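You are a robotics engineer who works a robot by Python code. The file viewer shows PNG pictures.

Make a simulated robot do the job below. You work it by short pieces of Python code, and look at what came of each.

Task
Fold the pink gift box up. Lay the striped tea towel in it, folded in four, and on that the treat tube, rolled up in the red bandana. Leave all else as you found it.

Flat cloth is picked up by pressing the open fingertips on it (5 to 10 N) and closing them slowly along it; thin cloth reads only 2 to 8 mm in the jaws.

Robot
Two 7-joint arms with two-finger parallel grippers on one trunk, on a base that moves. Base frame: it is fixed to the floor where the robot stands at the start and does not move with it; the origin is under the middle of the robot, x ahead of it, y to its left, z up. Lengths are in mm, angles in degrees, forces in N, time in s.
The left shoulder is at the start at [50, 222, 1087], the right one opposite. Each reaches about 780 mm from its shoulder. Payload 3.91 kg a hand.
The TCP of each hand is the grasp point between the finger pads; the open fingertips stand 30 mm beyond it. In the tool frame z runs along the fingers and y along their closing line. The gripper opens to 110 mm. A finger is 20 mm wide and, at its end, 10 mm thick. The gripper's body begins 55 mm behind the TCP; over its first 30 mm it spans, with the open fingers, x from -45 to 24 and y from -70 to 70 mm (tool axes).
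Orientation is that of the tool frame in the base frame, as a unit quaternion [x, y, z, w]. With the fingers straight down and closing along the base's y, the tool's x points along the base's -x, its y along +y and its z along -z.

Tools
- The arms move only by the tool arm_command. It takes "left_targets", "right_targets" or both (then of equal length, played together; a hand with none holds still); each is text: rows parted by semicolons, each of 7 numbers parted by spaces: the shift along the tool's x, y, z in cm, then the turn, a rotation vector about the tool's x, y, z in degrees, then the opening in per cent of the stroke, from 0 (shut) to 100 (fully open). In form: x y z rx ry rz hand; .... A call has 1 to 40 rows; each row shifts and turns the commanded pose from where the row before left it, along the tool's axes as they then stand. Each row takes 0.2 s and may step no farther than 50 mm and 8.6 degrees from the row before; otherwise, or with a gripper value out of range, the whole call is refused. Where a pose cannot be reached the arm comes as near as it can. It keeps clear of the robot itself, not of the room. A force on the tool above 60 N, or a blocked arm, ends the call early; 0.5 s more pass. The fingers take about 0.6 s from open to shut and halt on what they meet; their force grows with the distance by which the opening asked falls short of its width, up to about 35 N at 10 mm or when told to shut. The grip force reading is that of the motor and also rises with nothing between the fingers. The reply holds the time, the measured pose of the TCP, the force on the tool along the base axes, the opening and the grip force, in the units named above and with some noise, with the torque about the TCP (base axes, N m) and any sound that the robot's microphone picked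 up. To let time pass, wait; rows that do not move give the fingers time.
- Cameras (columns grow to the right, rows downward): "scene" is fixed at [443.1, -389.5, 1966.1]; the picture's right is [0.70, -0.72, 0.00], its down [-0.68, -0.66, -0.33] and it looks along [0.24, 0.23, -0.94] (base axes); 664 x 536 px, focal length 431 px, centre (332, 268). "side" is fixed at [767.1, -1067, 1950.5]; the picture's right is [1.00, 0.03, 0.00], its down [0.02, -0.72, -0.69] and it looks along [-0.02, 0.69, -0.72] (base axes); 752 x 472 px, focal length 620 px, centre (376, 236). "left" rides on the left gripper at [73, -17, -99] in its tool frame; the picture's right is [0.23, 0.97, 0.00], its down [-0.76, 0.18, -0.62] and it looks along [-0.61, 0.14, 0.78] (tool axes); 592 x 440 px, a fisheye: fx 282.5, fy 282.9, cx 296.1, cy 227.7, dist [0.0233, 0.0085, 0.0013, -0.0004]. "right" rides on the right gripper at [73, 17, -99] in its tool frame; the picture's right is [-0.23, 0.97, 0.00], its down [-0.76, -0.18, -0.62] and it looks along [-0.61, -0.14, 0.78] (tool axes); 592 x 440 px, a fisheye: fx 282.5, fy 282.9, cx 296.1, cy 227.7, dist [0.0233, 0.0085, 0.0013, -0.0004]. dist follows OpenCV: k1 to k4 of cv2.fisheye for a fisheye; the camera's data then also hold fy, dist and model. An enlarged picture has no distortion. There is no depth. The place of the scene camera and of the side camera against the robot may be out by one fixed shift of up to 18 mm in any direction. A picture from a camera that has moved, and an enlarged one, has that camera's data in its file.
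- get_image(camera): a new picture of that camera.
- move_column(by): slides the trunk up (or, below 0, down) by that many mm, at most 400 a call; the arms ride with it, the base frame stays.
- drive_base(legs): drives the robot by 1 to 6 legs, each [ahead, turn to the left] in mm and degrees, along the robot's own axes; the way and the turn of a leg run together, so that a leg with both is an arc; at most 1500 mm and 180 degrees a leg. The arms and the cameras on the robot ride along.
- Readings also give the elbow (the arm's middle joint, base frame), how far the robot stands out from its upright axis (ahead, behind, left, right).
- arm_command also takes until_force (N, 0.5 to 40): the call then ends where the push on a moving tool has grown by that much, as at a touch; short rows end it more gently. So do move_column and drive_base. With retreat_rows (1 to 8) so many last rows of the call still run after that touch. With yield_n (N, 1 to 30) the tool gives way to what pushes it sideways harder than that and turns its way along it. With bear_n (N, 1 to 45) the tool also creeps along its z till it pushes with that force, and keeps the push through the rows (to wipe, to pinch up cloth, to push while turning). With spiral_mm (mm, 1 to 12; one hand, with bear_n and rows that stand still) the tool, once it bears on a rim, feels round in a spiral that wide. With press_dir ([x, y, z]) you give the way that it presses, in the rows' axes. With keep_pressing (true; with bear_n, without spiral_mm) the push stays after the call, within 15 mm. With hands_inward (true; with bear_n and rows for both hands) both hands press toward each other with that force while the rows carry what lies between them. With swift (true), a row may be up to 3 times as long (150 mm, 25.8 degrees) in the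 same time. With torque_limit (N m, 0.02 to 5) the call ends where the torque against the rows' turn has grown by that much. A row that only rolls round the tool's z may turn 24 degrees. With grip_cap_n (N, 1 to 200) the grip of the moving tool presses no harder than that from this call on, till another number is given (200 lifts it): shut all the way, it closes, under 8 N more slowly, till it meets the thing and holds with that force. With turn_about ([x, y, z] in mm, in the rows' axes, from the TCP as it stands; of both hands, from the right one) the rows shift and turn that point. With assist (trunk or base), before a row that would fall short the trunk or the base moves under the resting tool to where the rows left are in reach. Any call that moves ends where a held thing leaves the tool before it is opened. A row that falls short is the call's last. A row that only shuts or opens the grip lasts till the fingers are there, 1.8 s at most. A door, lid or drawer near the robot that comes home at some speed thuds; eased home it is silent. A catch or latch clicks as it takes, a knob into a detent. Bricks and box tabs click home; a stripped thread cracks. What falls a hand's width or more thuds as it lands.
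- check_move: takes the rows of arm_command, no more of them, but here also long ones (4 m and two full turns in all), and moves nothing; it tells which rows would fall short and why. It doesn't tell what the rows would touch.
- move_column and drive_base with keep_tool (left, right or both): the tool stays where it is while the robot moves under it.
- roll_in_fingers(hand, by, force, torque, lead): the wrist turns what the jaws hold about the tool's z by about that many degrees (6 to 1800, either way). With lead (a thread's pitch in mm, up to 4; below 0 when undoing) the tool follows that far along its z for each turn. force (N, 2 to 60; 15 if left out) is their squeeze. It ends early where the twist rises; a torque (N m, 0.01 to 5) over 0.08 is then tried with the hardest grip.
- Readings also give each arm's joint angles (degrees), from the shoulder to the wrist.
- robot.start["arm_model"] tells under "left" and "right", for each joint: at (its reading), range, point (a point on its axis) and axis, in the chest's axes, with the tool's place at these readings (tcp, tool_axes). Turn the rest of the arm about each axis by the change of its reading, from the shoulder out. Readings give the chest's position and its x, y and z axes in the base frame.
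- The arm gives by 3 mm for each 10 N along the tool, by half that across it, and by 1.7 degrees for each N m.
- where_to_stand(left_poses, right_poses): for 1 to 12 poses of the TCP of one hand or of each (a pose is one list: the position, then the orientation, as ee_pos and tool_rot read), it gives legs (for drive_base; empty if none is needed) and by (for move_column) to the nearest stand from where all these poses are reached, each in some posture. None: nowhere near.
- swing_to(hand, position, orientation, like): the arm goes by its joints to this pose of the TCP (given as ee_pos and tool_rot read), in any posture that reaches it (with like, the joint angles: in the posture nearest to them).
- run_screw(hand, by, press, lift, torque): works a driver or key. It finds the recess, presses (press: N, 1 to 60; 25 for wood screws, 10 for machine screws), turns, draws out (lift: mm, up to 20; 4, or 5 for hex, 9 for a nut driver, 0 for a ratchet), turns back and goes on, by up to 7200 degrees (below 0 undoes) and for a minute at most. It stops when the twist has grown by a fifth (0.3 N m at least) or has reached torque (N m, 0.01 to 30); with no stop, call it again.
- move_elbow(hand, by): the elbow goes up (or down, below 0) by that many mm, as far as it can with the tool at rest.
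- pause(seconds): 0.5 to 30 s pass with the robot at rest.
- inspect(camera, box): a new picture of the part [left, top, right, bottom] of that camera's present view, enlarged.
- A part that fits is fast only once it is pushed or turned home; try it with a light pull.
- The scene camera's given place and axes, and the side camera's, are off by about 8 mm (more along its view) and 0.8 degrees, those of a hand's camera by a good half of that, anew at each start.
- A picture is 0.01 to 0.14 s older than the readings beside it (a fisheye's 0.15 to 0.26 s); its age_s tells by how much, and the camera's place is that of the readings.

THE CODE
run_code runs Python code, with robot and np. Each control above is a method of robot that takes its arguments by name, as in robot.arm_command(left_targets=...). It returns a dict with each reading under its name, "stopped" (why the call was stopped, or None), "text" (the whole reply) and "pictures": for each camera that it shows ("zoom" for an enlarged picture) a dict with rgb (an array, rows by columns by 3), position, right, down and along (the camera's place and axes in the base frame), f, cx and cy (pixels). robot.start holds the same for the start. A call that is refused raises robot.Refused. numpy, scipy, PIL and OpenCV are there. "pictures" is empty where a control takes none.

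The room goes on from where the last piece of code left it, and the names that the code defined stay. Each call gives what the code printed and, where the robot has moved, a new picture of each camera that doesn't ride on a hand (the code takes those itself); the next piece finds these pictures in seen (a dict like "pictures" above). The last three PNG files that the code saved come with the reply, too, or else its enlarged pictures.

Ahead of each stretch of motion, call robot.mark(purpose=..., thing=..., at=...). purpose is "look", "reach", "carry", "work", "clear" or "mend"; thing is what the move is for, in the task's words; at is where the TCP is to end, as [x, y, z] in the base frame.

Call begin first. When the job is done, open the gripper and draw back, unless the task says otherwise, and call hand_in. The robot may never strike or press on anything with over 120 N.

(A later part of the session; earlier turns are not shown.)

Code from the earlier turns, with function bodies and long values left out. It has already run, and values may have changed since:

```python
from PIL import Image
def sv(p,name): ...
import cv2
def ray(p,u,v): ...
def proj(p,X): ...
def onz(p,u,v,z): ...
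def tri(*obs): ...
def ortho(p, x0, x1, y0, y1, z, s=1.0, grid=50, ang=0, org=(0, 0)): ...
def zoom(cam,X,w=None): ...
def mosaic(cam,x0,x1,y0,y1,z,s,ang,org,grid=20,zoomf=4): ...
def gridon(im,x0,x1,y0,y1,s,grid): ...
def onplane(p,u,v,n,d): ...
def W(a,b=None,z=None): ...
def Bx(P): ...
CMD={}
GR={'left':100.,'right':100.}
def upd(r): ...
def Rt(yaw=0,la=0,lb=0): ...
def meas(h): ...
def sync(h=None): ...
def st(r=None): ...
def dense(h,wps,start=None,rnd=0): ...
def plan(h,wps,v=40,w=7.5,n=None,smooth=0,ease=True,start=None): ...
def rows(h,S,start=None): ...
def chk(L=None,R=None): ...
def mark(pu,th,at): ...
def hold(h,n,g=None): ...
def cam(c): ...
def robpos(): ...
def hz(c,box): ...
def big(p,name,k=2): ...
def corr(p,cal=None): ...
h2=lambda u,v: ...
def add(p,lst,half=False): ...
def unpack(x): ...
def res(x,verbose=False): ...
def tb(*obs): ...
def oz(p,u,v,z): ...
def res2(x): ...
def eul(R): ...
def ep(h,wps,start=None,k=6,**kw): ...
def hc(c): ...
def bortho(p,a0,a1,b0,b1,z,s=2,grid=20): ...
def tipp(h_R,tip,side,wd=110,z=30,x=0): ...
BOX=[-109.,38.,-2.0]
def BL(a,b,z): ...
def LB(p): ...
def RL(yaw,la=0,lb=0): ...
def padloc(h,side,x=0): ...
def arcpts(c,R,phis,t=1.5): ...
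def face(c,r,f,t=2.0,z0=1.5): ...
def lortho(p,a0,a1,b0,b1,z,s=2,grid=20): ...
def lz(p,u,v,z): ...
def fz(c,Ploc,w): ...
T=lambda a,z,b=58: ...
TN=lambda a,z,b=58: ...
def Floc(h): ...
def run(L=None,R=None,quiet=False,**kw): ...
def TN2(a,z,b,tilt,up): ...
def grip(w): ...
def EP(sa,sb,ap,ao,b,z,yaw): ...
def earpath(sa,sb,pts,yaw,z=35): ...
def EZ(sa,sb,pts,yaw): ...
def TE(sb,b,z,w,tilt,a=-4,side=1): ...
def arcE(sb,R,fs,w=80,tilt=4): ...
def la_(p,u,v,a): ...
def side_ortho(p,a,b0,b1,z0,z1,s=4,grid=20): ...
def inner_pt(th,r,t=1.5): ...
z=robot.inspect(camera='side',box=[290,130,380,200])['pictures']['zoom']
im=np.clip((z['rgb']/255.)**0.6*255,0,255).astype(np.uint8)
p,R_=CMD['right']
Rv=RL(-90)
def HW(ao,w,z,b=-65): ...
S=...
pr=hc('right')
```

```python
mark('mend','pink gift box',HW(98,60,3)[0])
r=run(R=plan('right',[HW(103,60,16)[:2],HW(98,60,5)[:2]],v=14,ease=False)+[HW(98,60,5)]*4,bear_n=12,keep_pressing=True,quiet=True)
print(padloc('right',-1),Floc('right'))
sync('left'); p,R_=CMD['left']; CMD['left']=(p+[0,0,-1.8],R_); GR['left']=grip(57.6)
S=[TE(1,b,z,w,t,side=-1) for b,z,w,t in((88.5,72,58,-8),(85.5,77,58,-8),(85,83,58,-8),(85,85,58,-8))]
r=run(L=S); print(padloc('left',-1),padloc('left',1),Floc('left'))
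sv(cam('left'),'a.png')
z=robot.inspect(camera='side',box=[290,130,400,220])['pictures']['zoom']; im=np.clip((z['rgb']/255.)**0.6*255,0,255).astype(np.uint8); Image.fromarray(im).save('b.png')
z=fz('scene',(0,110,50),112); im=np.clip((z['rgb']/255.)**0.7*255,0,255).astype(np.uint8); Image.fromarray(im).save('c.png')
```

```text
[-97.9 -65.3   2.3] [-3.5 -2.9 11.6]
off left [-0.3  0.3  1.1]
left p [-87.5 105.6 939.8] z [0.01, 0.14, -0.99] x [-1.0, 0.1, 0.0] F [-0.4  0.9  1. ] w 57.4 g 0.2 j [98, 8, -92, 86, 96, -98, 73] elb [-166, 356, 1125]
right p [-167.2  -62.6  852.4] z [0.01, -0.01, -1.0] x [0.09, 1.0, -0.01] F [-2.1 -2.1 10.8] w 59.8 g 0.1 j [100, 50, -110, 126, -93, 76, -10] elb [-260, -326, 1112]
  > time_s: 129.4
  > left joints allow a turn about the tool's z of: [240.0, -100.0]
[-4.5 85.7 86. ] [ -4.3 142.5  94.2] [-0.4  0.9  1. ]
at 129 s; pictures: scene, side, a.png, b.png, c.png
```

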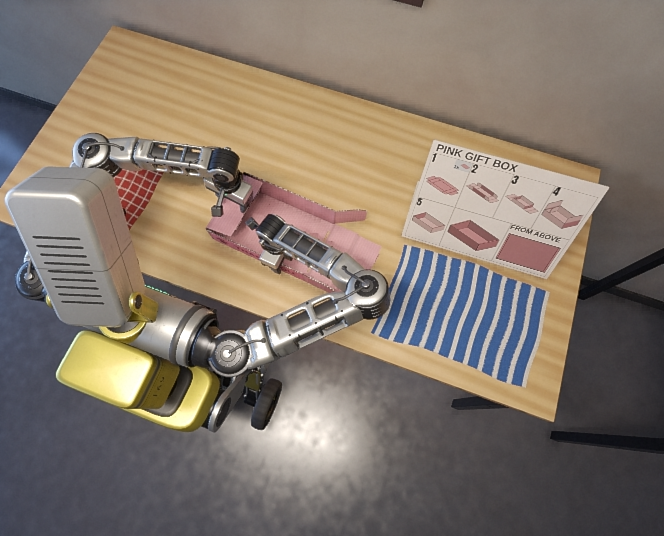

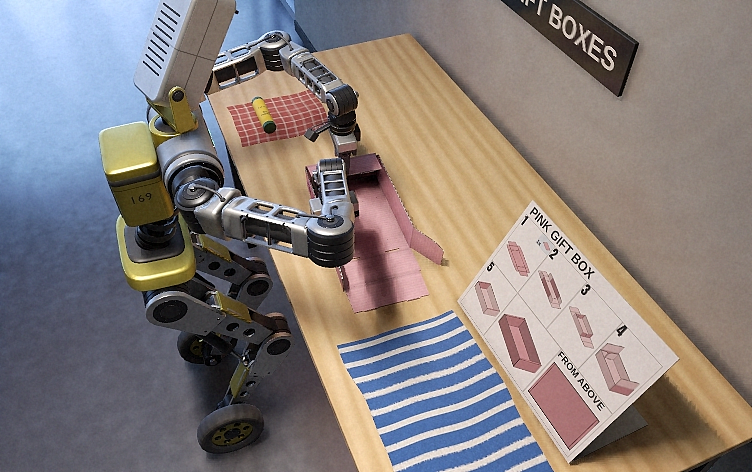

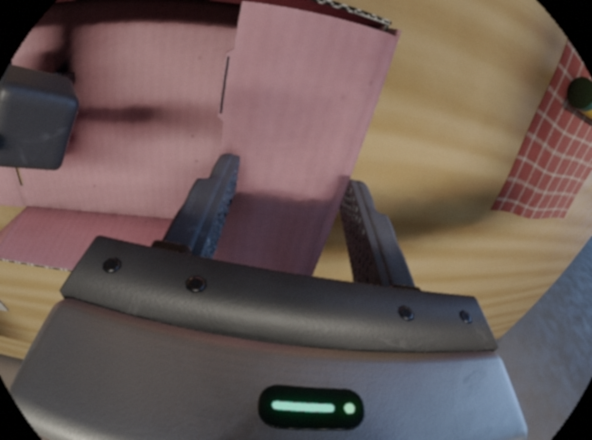

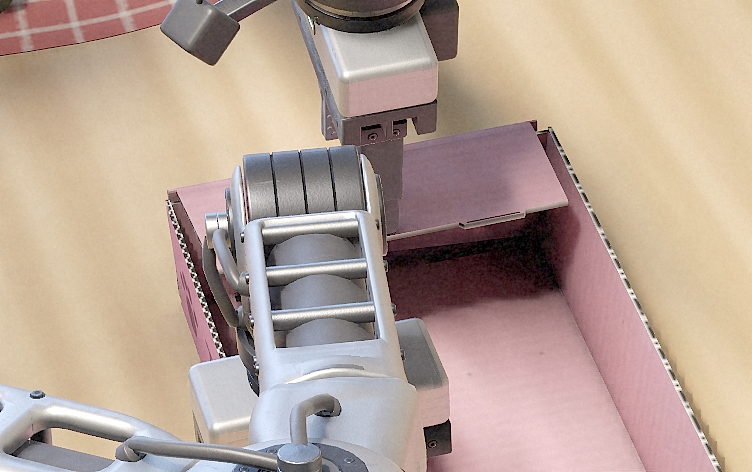

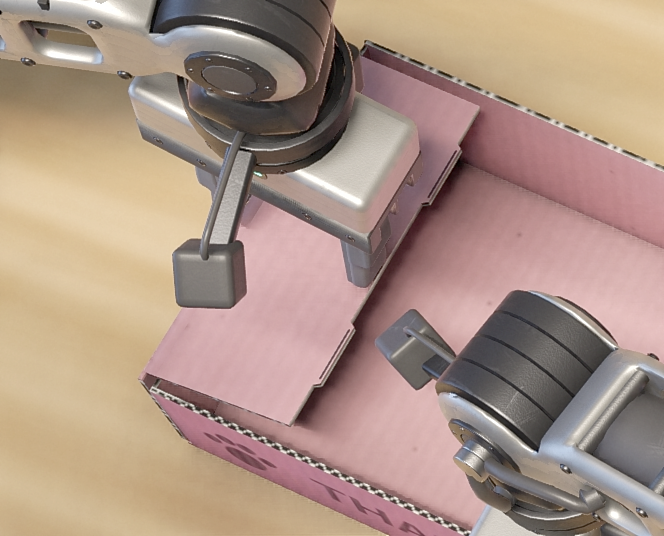

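```python
pl=hc('left'); zs_=fz('scene',(0,110,50),112)
Image.fromarray(np.hstack([lortho(pl,-110,110,50,180,86,4,10),lortho(pl,-110,110,50,180,79,4,10),lortho(zs_,-110,110,50,180,79,4,10)])).save('a.png')
```

```text
at 129 s; pictures: a.png
```

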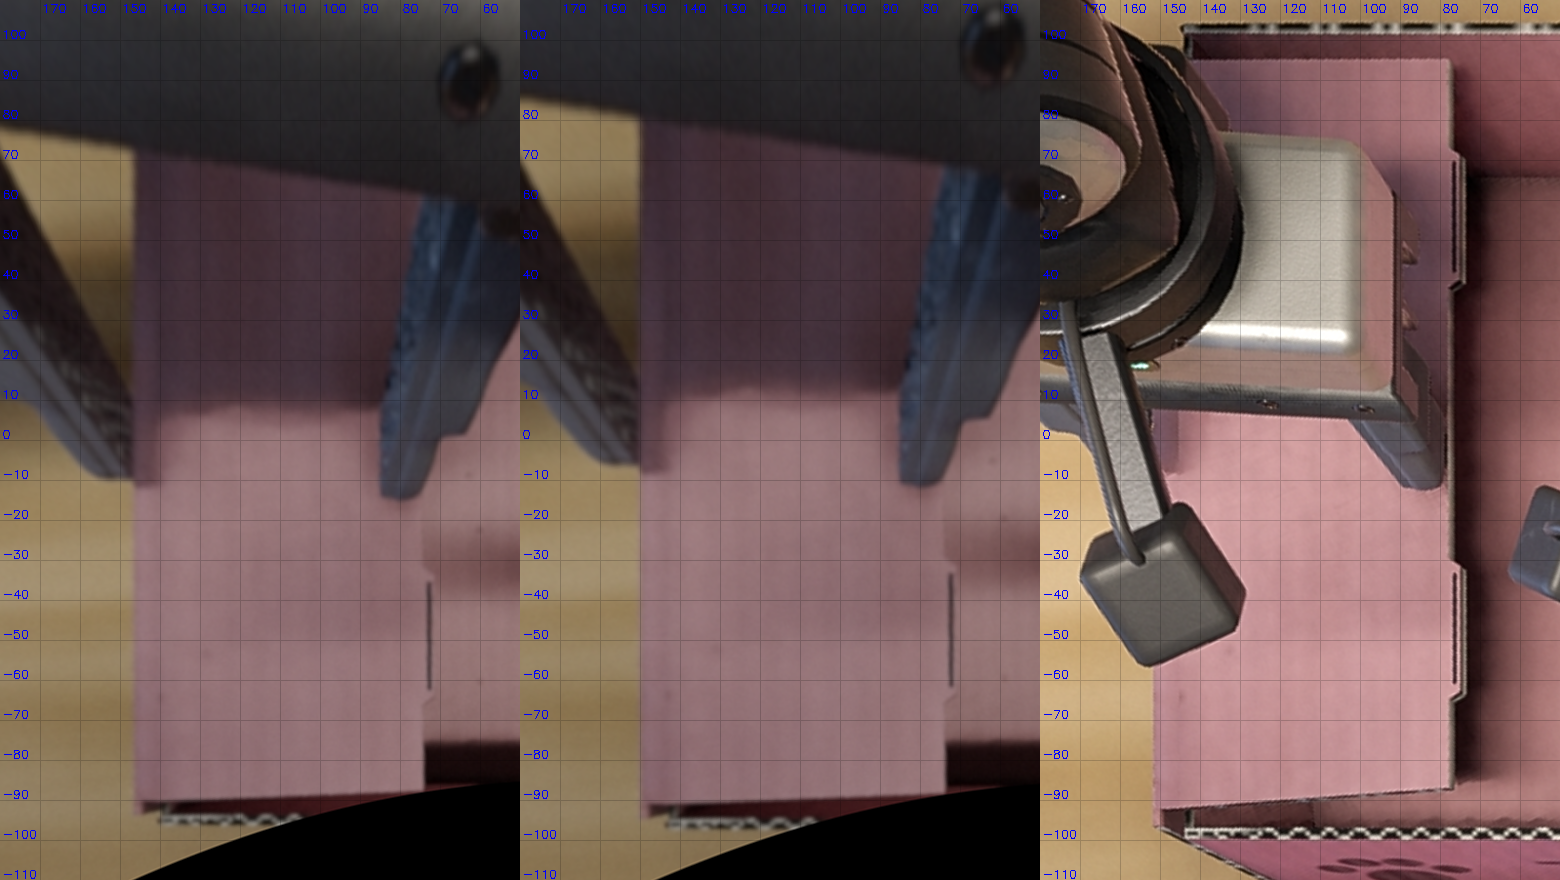

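```python
def IP(sb,th,r,tilt,bo,dz=-1.5,a=-4):
    b,z=inner_pt(th,r); w=(bo-b)/np.cos(np.radians(tilt)); return TE(sb,b,z+dz,w,tilt,a=a,side=-1)
S=[IP(1,th,58.5,t,bo) for th,t,bo in((88,-9,150),(95,-9,155),(104,-8,155.5),(114,-6,154),(126,-4,152.5),(138,-2,152))]
mark('work','pink gift box',IP(1,180,58,0,151)[0])
r=run(L=S,until_force=11); print(padloc('left',-1),padloc('left',1),Floc('left'))
sv(cam('left'),'a.png')
z=robot.inspect(camera='side',box=[290,130,400,220])['pictures']['zoom']; im=np.clip((z['rgb']/255.)**0.6*255,0,255).astype(np.uint8); Image.fromarray(im).save('b.png')
```

```text
off left [-1.3 -9.8 37.1]
STOPPED: stopped in row 4 (left hand): the force on the tool changed by as much as was asked; the commanded pose now lies on the row's line, as far along as the tool got
left p [-86.9 112.4 921. ] z [0.01, 0.13, -0.99] x [-1.0, 0.1, -0.0] F [-0.9 -0.8  3.5] w 65.5 g 0.8 j [96, 10, -93, 88, 94, -96, 73] elb [-166, 365, 1114]
right p [-167.1  -62.4  852.2] z [0.01, -0.0, -1.0] x [0.09, 1.0, -0.0] F [-3.2 -1.2 13.1] w 59.5 g 0.0 j [100, 50, -110, 126, -93, 76, -9] elb [-260, -326, 1112]
  > time_s: 131.3
  > left joints allow a turn about the tool's z of: [240.0, -100.0]
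  > stopped in row 4 (left hand): the force on the tool changed by as much as was asked; the commanded pose now lies on the row's line, as far along as the tool got
[-4.4 88.2 66.8] [ -4.2 153.1  75.7] [-0.8 -0.9  3.5]
at 131 s; pictures: scene, side, a.png, b.png
```

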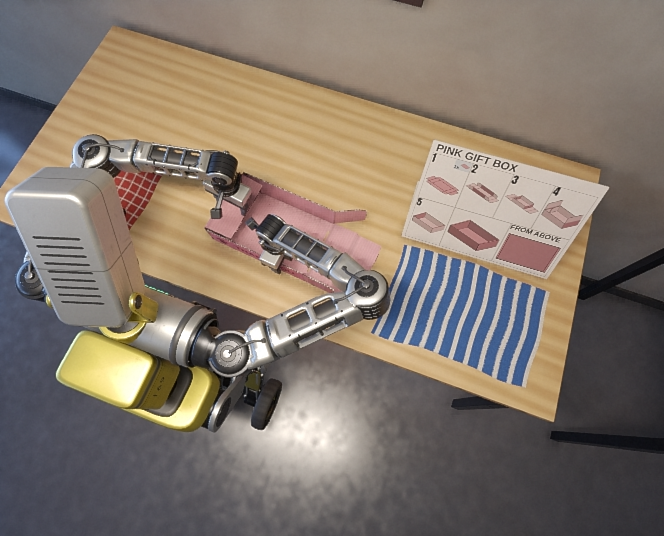

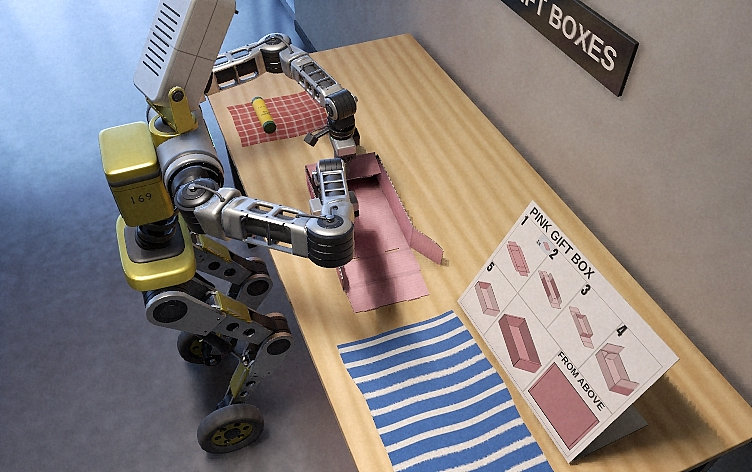

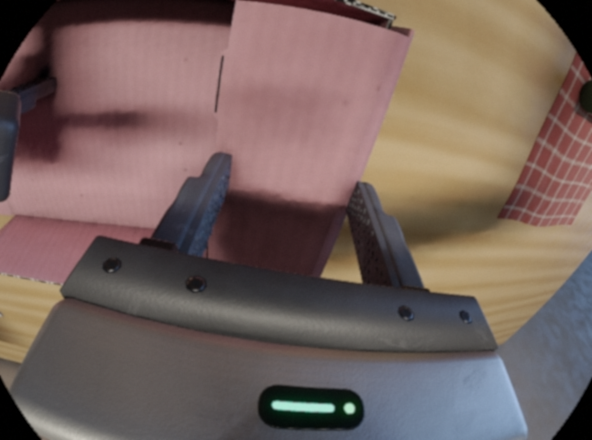

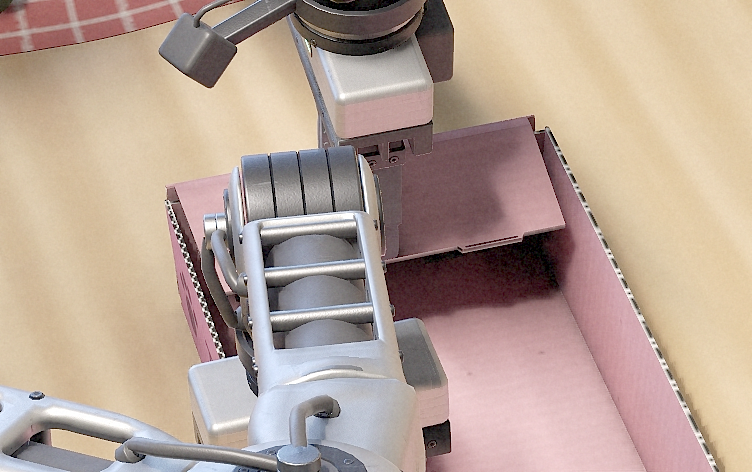

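```python
p,R_=CMD['left']; CMD['left']=(p+[0,0,-1.2],R_); GR['left']=grip(65.5)
S=[TE(1,86.5,67,76,-9,side=-1)]+[IP(1,th,59,t,bo) for th,t,bo in((106,-8,163),(114,-6,162),(122,-4,158),(130,-3,153.5),(139,-2,151.5))]
r=run(L=S,until_force=11); print(padloc('left',-1),padloc('left',1),Floc('left'))
sv(cam('left'),'a.png')
z=robot.inspect(camera='side',box=[290,130,400,220])['pictures']['zoom']; im=np.clip((z['rgb']/255.)**0.6*255,0,255).astype(np.uint8); Image.fromarray(im).save('b.png')
```

```text
off left [0.1 0.4 1.8]
left p [-85.5 122.5 884.6] z [-0.0, 0.04, -1.0] x [-1.0, 0.09, 0.0] F [ 0.3 -1.6  3.9] w 49.0 g 0.5 j [91, 14, -93, 92, 91, -90, 72] elb [-168, 390, 1088]
right p [-167.   -62.3  852.3] z [0.01, -0.0, -1.0] x [0.09, 1.0, -0.0] F [-0.4 -0.7 10.7] w 59.8 g 0.0 j [100, 50, -110, 126, -93, 76, -9] elb [-260, -326, 1112]
  > time_s: 133.6
  > left joints allow a turn about the tool's z of: [240.0, -100.0]
[ -4.  103.6  33.6] [ -4.1 152.5  35.7] [ 0.4 -1.6  3.9]
at 134 s; pictures: scene, side, a.png, b.png
```

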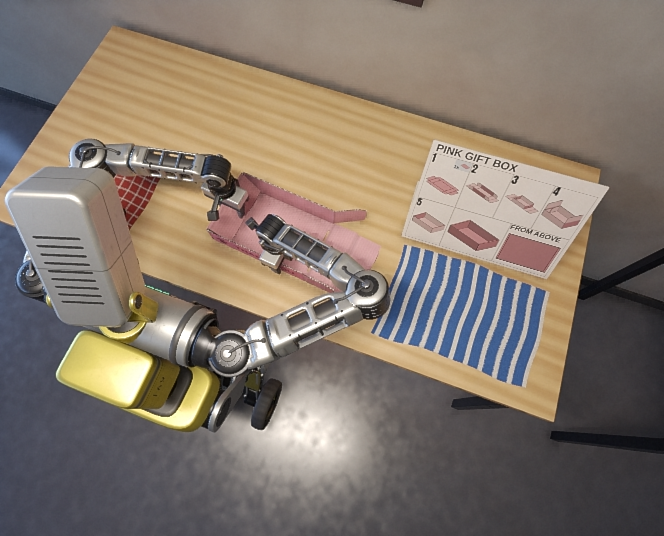

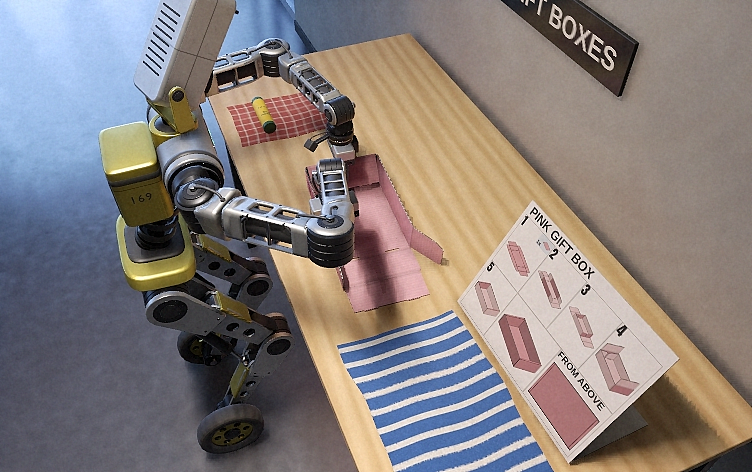

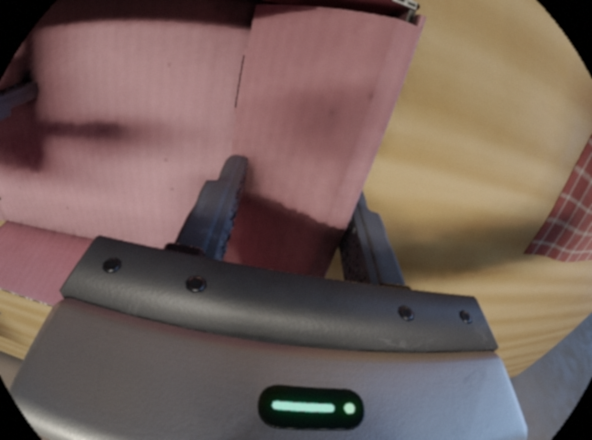

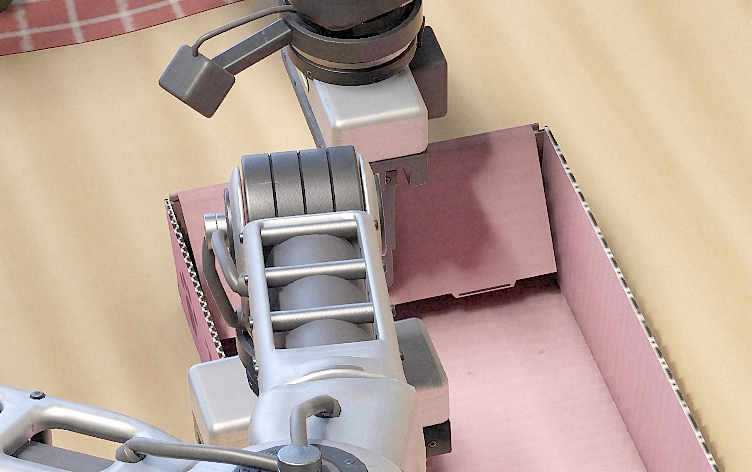

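```python
S=[IP(1,th,59,t,bo,dz=-1) for th,t,bo in((148,-1,151),(157,0,150.5),(165,0,150.3),(172,0,150.3))]
pe=BL(-4,146,16+30); S+=[(pe,RL(0),grip(7))]*3
r=run(L=S); print(padloc('left',-1),padloc('left',1),Floc('left'))
sv(cam('left'),'a.png')
z=robot.inspect(camera='side',box=[290,130,400,220])['pictures']['zoom']; im=np.clip((z['rgb']/255.)**0.6*255,0,255).astype(np.uint8); Image.fromarray(im).save('b.png')
z=fz('scene',(0,120,40),112); sv(z,'c.png')
```

```text
off left [-0.3 -5.4  9.3]
left p [-84.  136.3 875.3] z [0.0, -0.03, -1.0] x [-1.0, 0.09, -0.0] F [ -0.1 -11.1  16.3] w 21.4 g 29.5 j [89, 20, -92, 95, 89, -86, 70] elb [-174, 416, 1078]
right p [-167.   -62.1  852.1] z [0.02, -0.0, -1.0] x [0.09, 1.0, -0.0] F [-0.4 -0.5 11.4] w 60.0 g 0.5 j [100, 50, -110, 126, -93, 76, -9] elb [-260, -326, 1112]
  > time_s: 135.2
  > left joints allow a turn about the tool's z of: [240.0, -100.0]
[ -3.7 129.1  25.6] [ -3.7 150.5  25. ] [  0.9 -11.1  16.3]
at 135 s; pictures: scene, side, a.png, b.png, c.png
```

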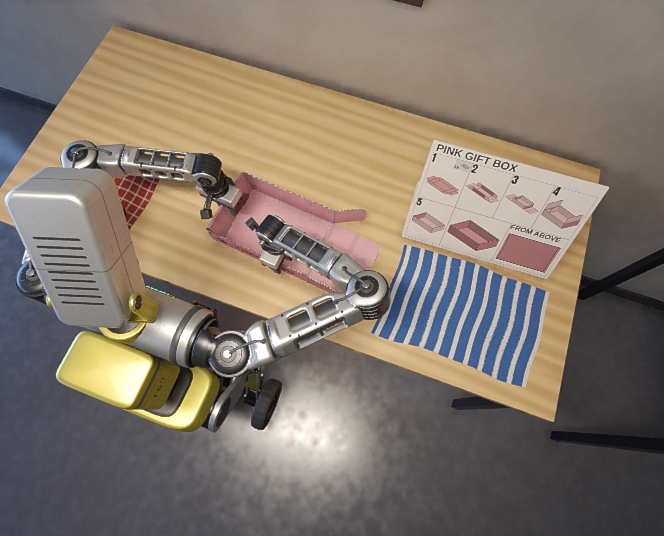

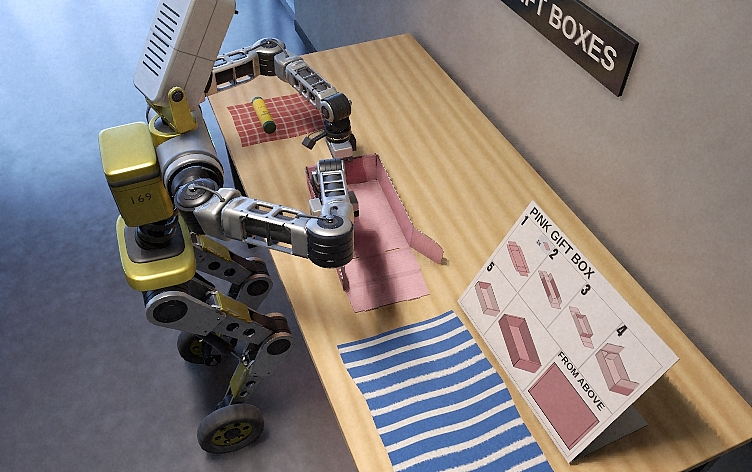

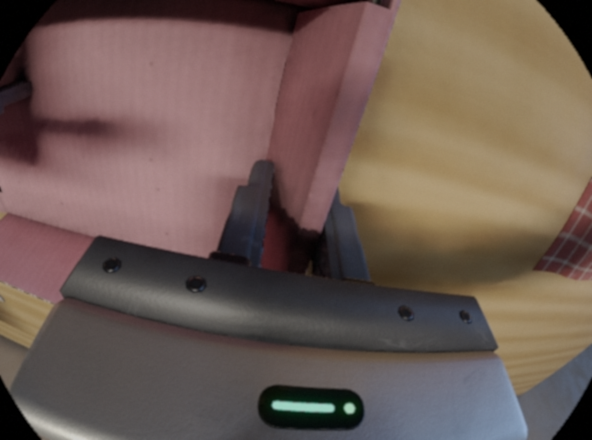

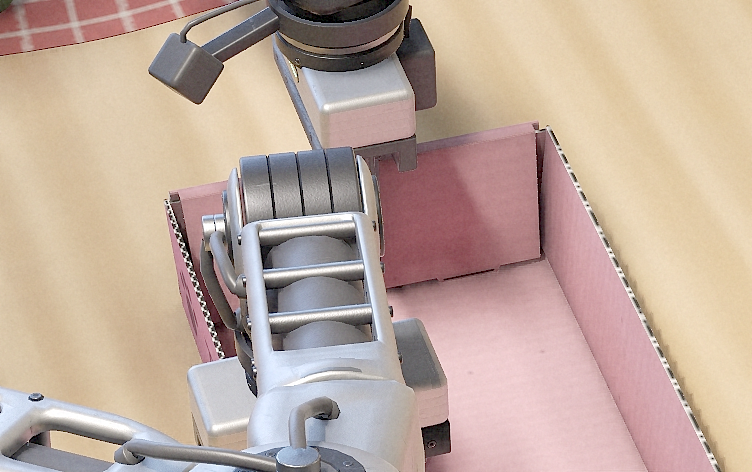

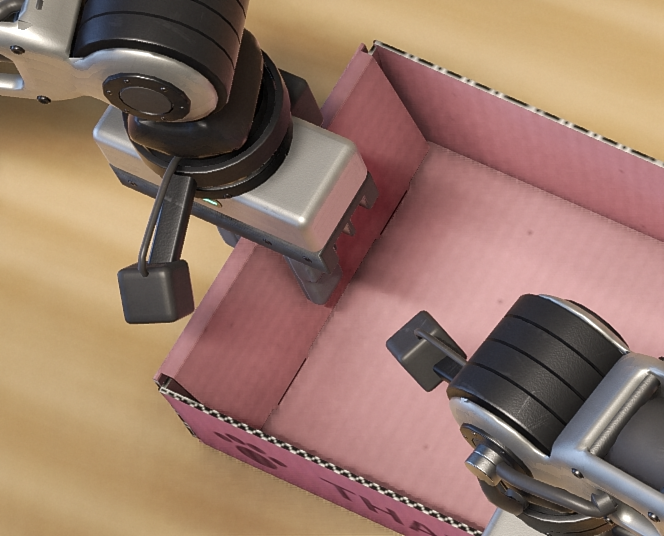

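```python
z=robot.inspect(camera='side',box=[330,145,400,195])['pictures']['zoom']; im=np.clip((z['rgb']/255.)**0.7*255,0,255).astype(np.uint8); Image.fromarray(cv2.resize(im,None,fx=1.6,fy=1.6,interpolation=cv2.INTER_CUBIC)).save('a.png')
zs_=fz('scene',(0,120,30),112)
Image.fromarray(np.hstack([lortho(zs_,-110,130,90,200,3,4,10),lortho(zs_,-110,130,90,200,76,4,10)])).save('b.png')
z=hz('left',[230,0,430,200]); big(z,'c.png',1.5)
```

```text
at 135 s; pictures: a.png, b.png, c.png
```

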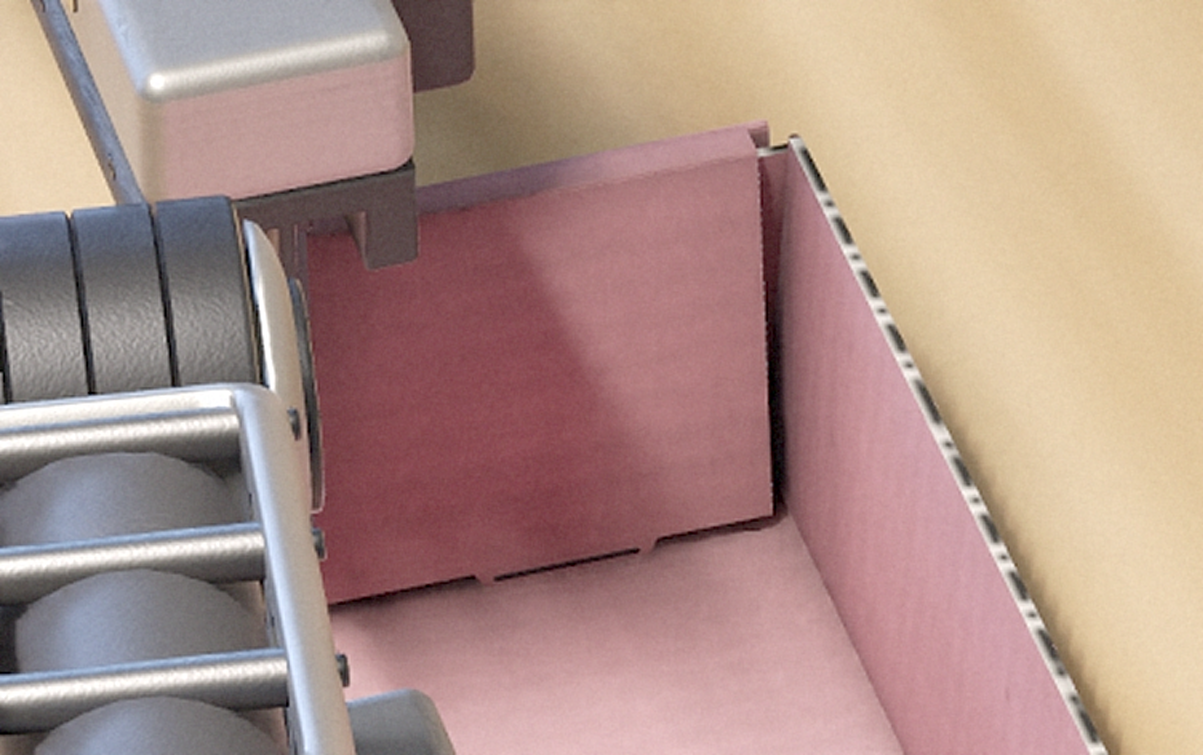

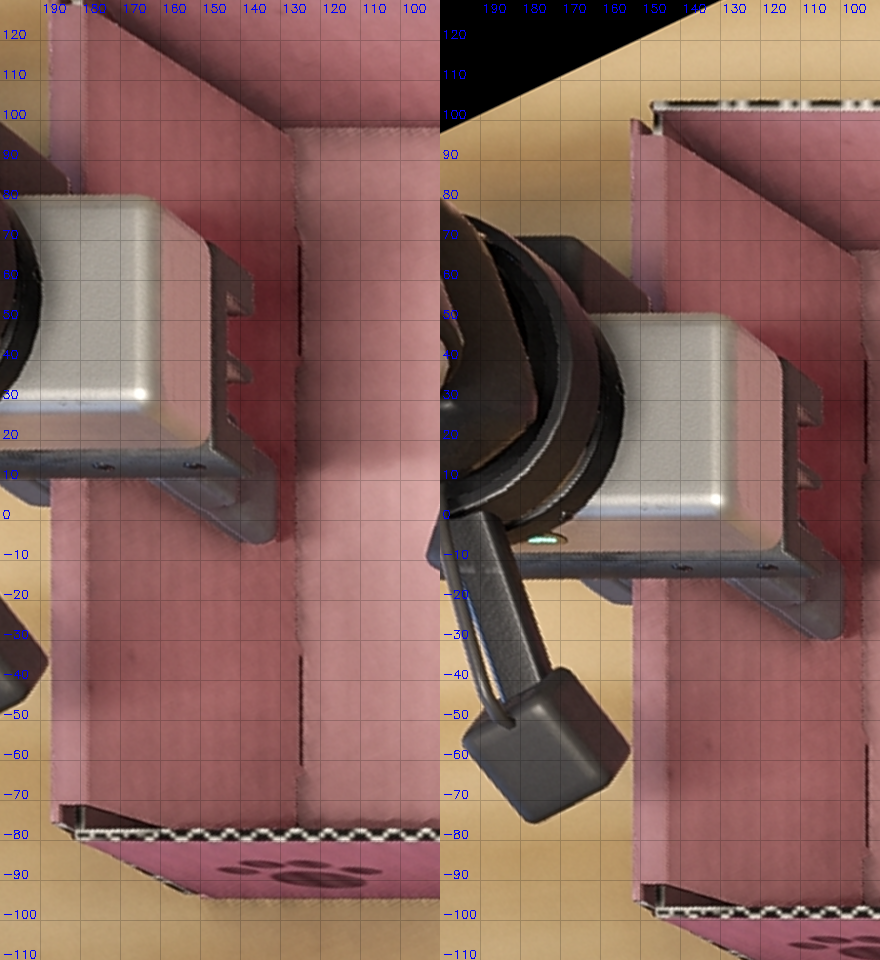

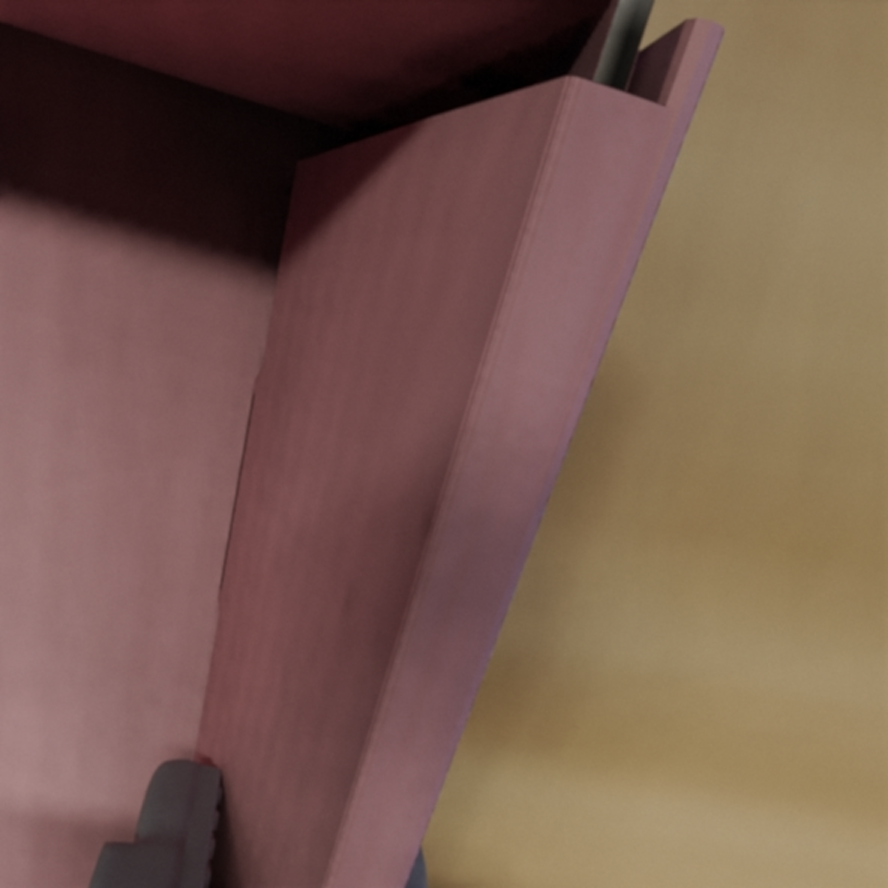

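```python
S=[(BL(-4,146,30+z),RL(0,0,t),grip(7)) for z,t in((20,.5),(24,1.5),(27,2.5),(28.5,3),(28.5,3),(28.5,3))]
r=run(L=S); print(padloc('left',-1),padloc('left',1),Floc('left'))
z=robot.inspect(camera='side',box=[330,145,400,195])['pictures']['zoom']; im=np.clip((z['rgb']/255.)**0.7*255,0,255).astype(np.uint8); Image.fromarray(cv2.resize(im,None,fx=1.3,fy=1.3,interpolation=cv2.INTER_CUBIC)).save('a.png')
z=hz('left',[230,0,430,200]); big(z,'c.png',1.3)
```

```text
off left [ 0.3  1.2 -0.3]
left p [-83.4 142.8 878.2] z [-0.0, -0.04, -1.0] x [-1.0, 0.09, 0.0] F [ 1.5 -1.3 -3. ] w 13.2 g 19.9 j [89, 21, -92, 96, 90, -86, 70] elb [-176, 423, 1078]
right p [-166.3  -60.9  852.6] z [0.01, 0.0, -1.0] x [0.09, 1.0, 0.0] F [-0.5  0.6 13.1] w 59.8 g 0.0 j [100, 50, -110, 126, -93, 76, -10] elb [-260, -326, 1112]
  > time_s: 136.5
  > left joints allow a turn about the tool's z of: [240.0, -100.0]
[ -3.8 139.3  28.5] [ -3.8 152.5  27.9] [ 1.6 -1.2 -3. ]
at 137 s; pictures: scene, side, a.png, c.png
```

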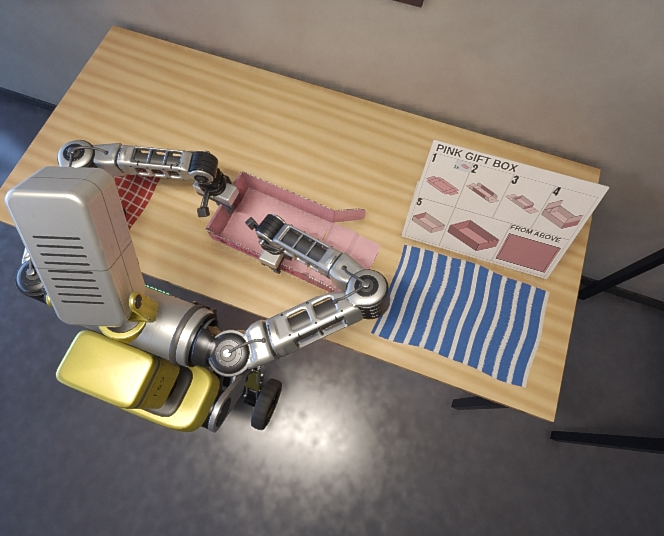

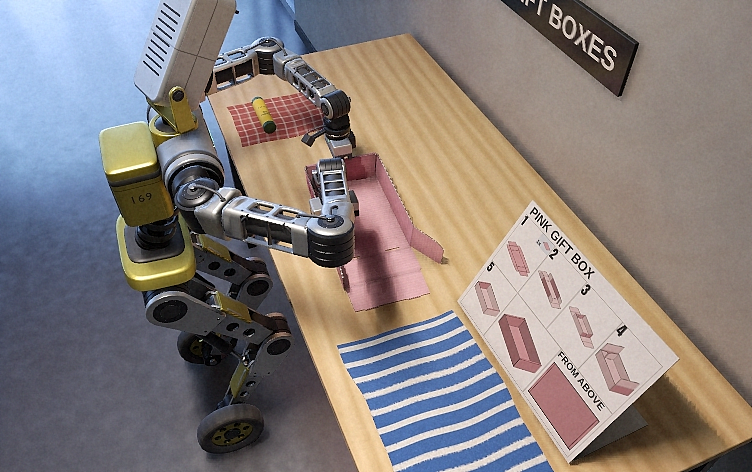

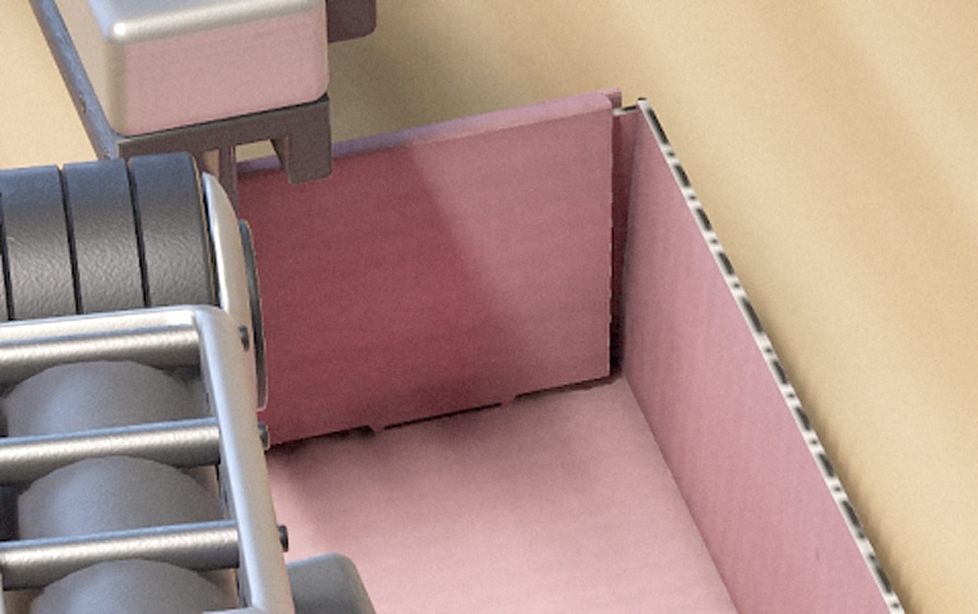

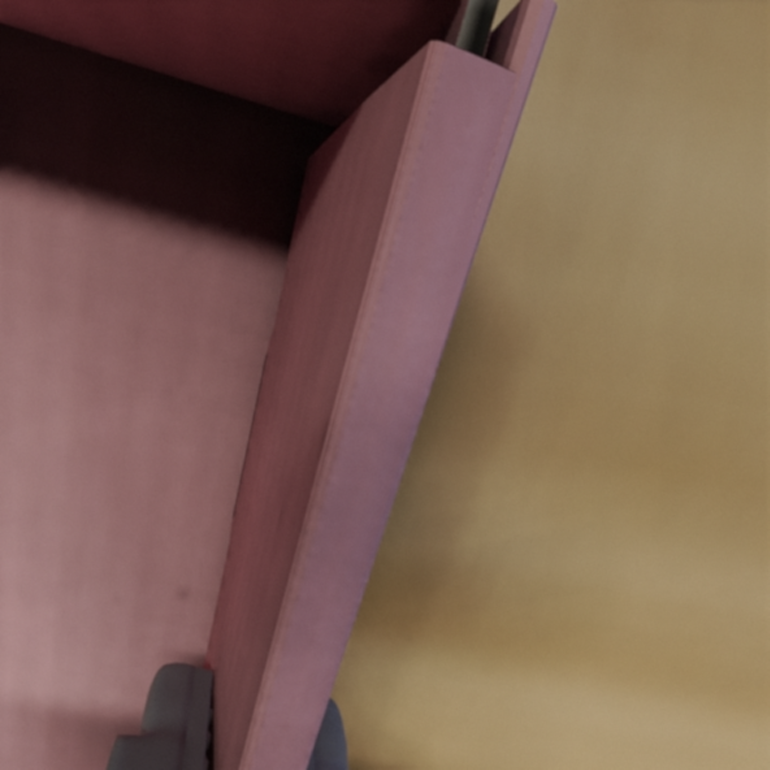

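```python
S=[(BL(-4,146.8,30+z),RL(0,0,t),grip(3.5)) for z,t in((29,3.5),(29.5,4),(29.5,4),(29.5,4))]
r=run(L=S); print(padloc('left',-1),padloc('left',1),Floc('left'))
z=robot.inspect(camera='side',box=[330,145,400,195])['pictures']['zoom']; im=np.clip((z['rgb']/255.)**0.7*255,0,255).astype(np.uint8); Image.fromarray(cv2.resize(im,None,fx=1.3,fy=1.3,interpolation=cv2.INTER_CUBIC)).save('a.png')
z=hz('left',[230,0,430,200]); big(z,'c.png',1.3)
```

```text
off left [ 0.2  1.4 -1.3]
left p [-83.5 143.8 878.2] z [-0.01, -0.04, -1.0] x [-1.0, 0.09, 0.0] F [ 0.7 -0.5 -5.8] w 10.1 g 21.6 j [89, 21, -92, 96, 90, -86, 70] elb [-176, 424, 1078]
right p [-166.4  -61.2  852.5] z [0.01, 0.0, -1.0] x [0.09, 1.0, 0.0] F [ 0.2  1.5 12.1] w 59.8 g 0.0 j [100, 50, -110, 126, -93, 76, -10] elb [-260, -326, 1112]
  > time_s: 137.6
  > left joints allow a turn about the tool's z of: [240.0, -100.0]
[ -4.1 142.   28.4] [ -4.1 152.1  28. ] [ 0.8 -0.5 -5.8]
at 138 s; pictures: scene, side, a.png, c.png
```

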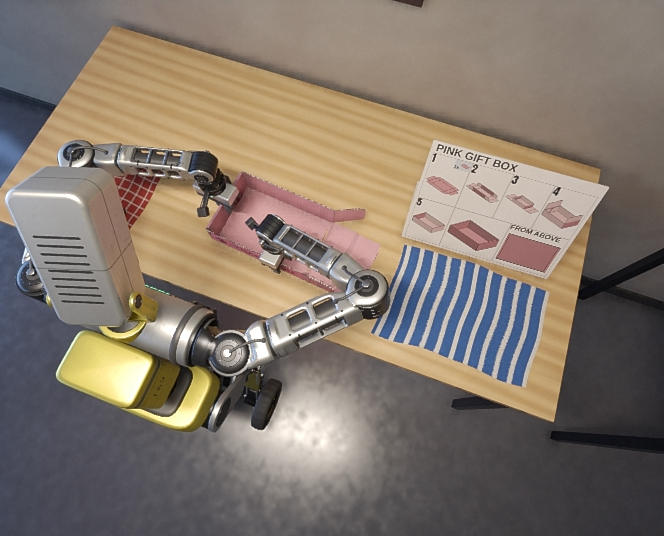

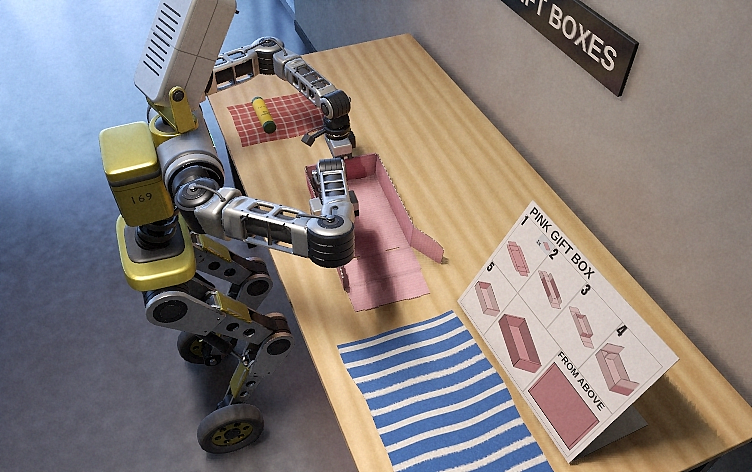

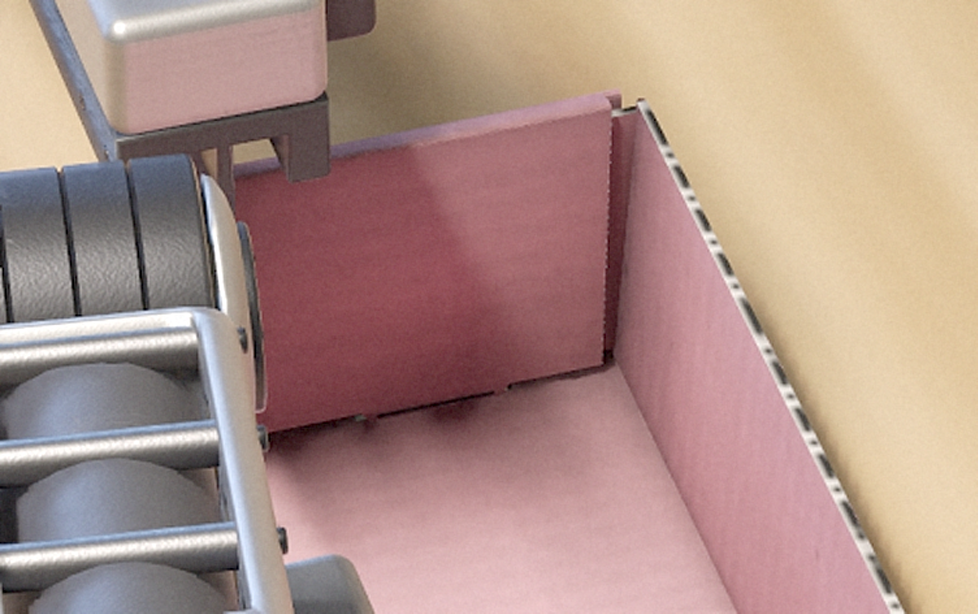

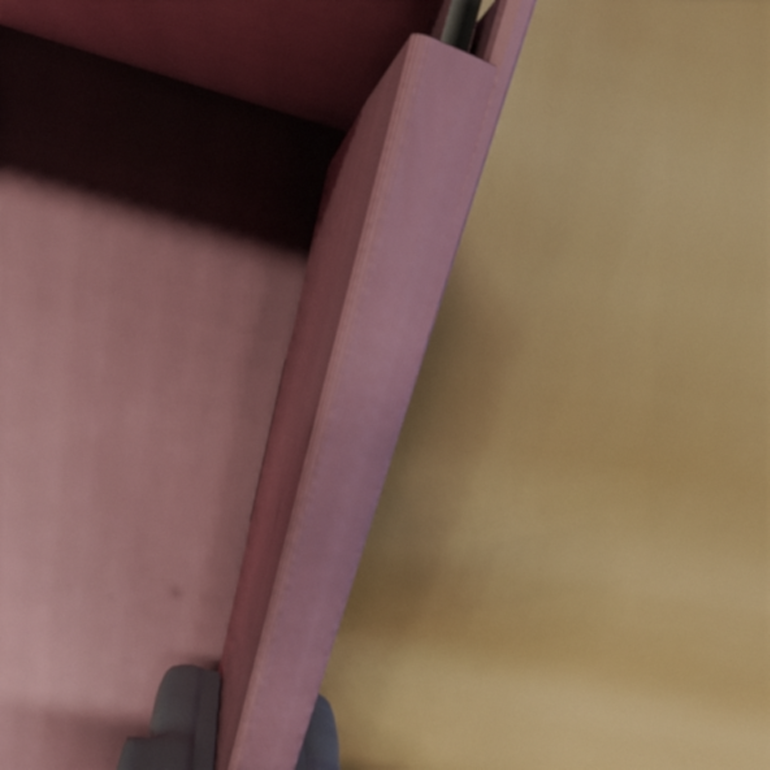

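```python
S=[(BL(-4,146.8,30+z),RL(0,0,t),grip(3.5)) for z,t in((27,2),(24,0),(21,-1.5),(19.5,-2),(19.5,-2),(19.5,-2))]
r=run(L=S); print(padloc('left',-1),padloc('left',1),Floc('left')); print([k for k in r.keys()])
z=robot.inspect(camera='side',box=[330,145,400,195])['pictures']['zoom']; im=np.clip((z['rgb']/255.)**0.7*255,0,255).astype(np.uint8); Image.fromarray(cv2.resize(im,None,fx=1.3,fy=1.3,interpolation=cv2.INTER_CUBIC)).save('a.png')
z=hz('left',[230,0,430,200]); big(z,'c.png',1.3)
```

```text
off left [0.8 0.4 7.4]
left p [-82.9 142.9 876.9] z [0.0, 0.02, -1.0] x [-1.0, 0.09, -0.0] F [-0.4  1.1 12. ] w 9.1 g 17.2 j [91, 19, -94, 94, 90, -87, 71] elb [-172, 413, 1085]
right p [-166.2  -61.4  852.1] z [0.02, -0.0, -1.0] x [0.09, 1.0, -0.0] F [ 1.6  1.3 11.2] w 60.0 g 0.8 j [100, 50, -110, 126, -93, 76, -10] elb [-260, -326, 1111]
  > time_s: 138.9
  > left joints allow a turn about the tool's z of: [240.0, -100.0]
[ -3.1 143.4  26.8] [ -3.2 152.5  27. ] [-0.5  1.  12. ]
['stopped', 'text', 'time_s', 'left_ee_pos', 'left_tool_rot', 'left_wrist_force', 'left_mean force', 'left_ft_torque', 'left_gripper_width', 'left_grasp_force', 'left_joint angles', 'left_elbow', 'right_ee_pos', 'right_tool_rot', 'right_wrist_force', 'right_mean force', 'right_still pressing with', 'right_ft_torque', 'right_gripper_width', 'right_grasp_force', 'right_joint angles', 'right_elbow', "left joints allow a turn about the tool's z of", 'trunk travel left (down, up)', 'robot x, y, heading', 'stands out', 'chest position', 'chest axes', 'pictures']
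at 139 s; pictures: scene, side, a.png, c.png
```

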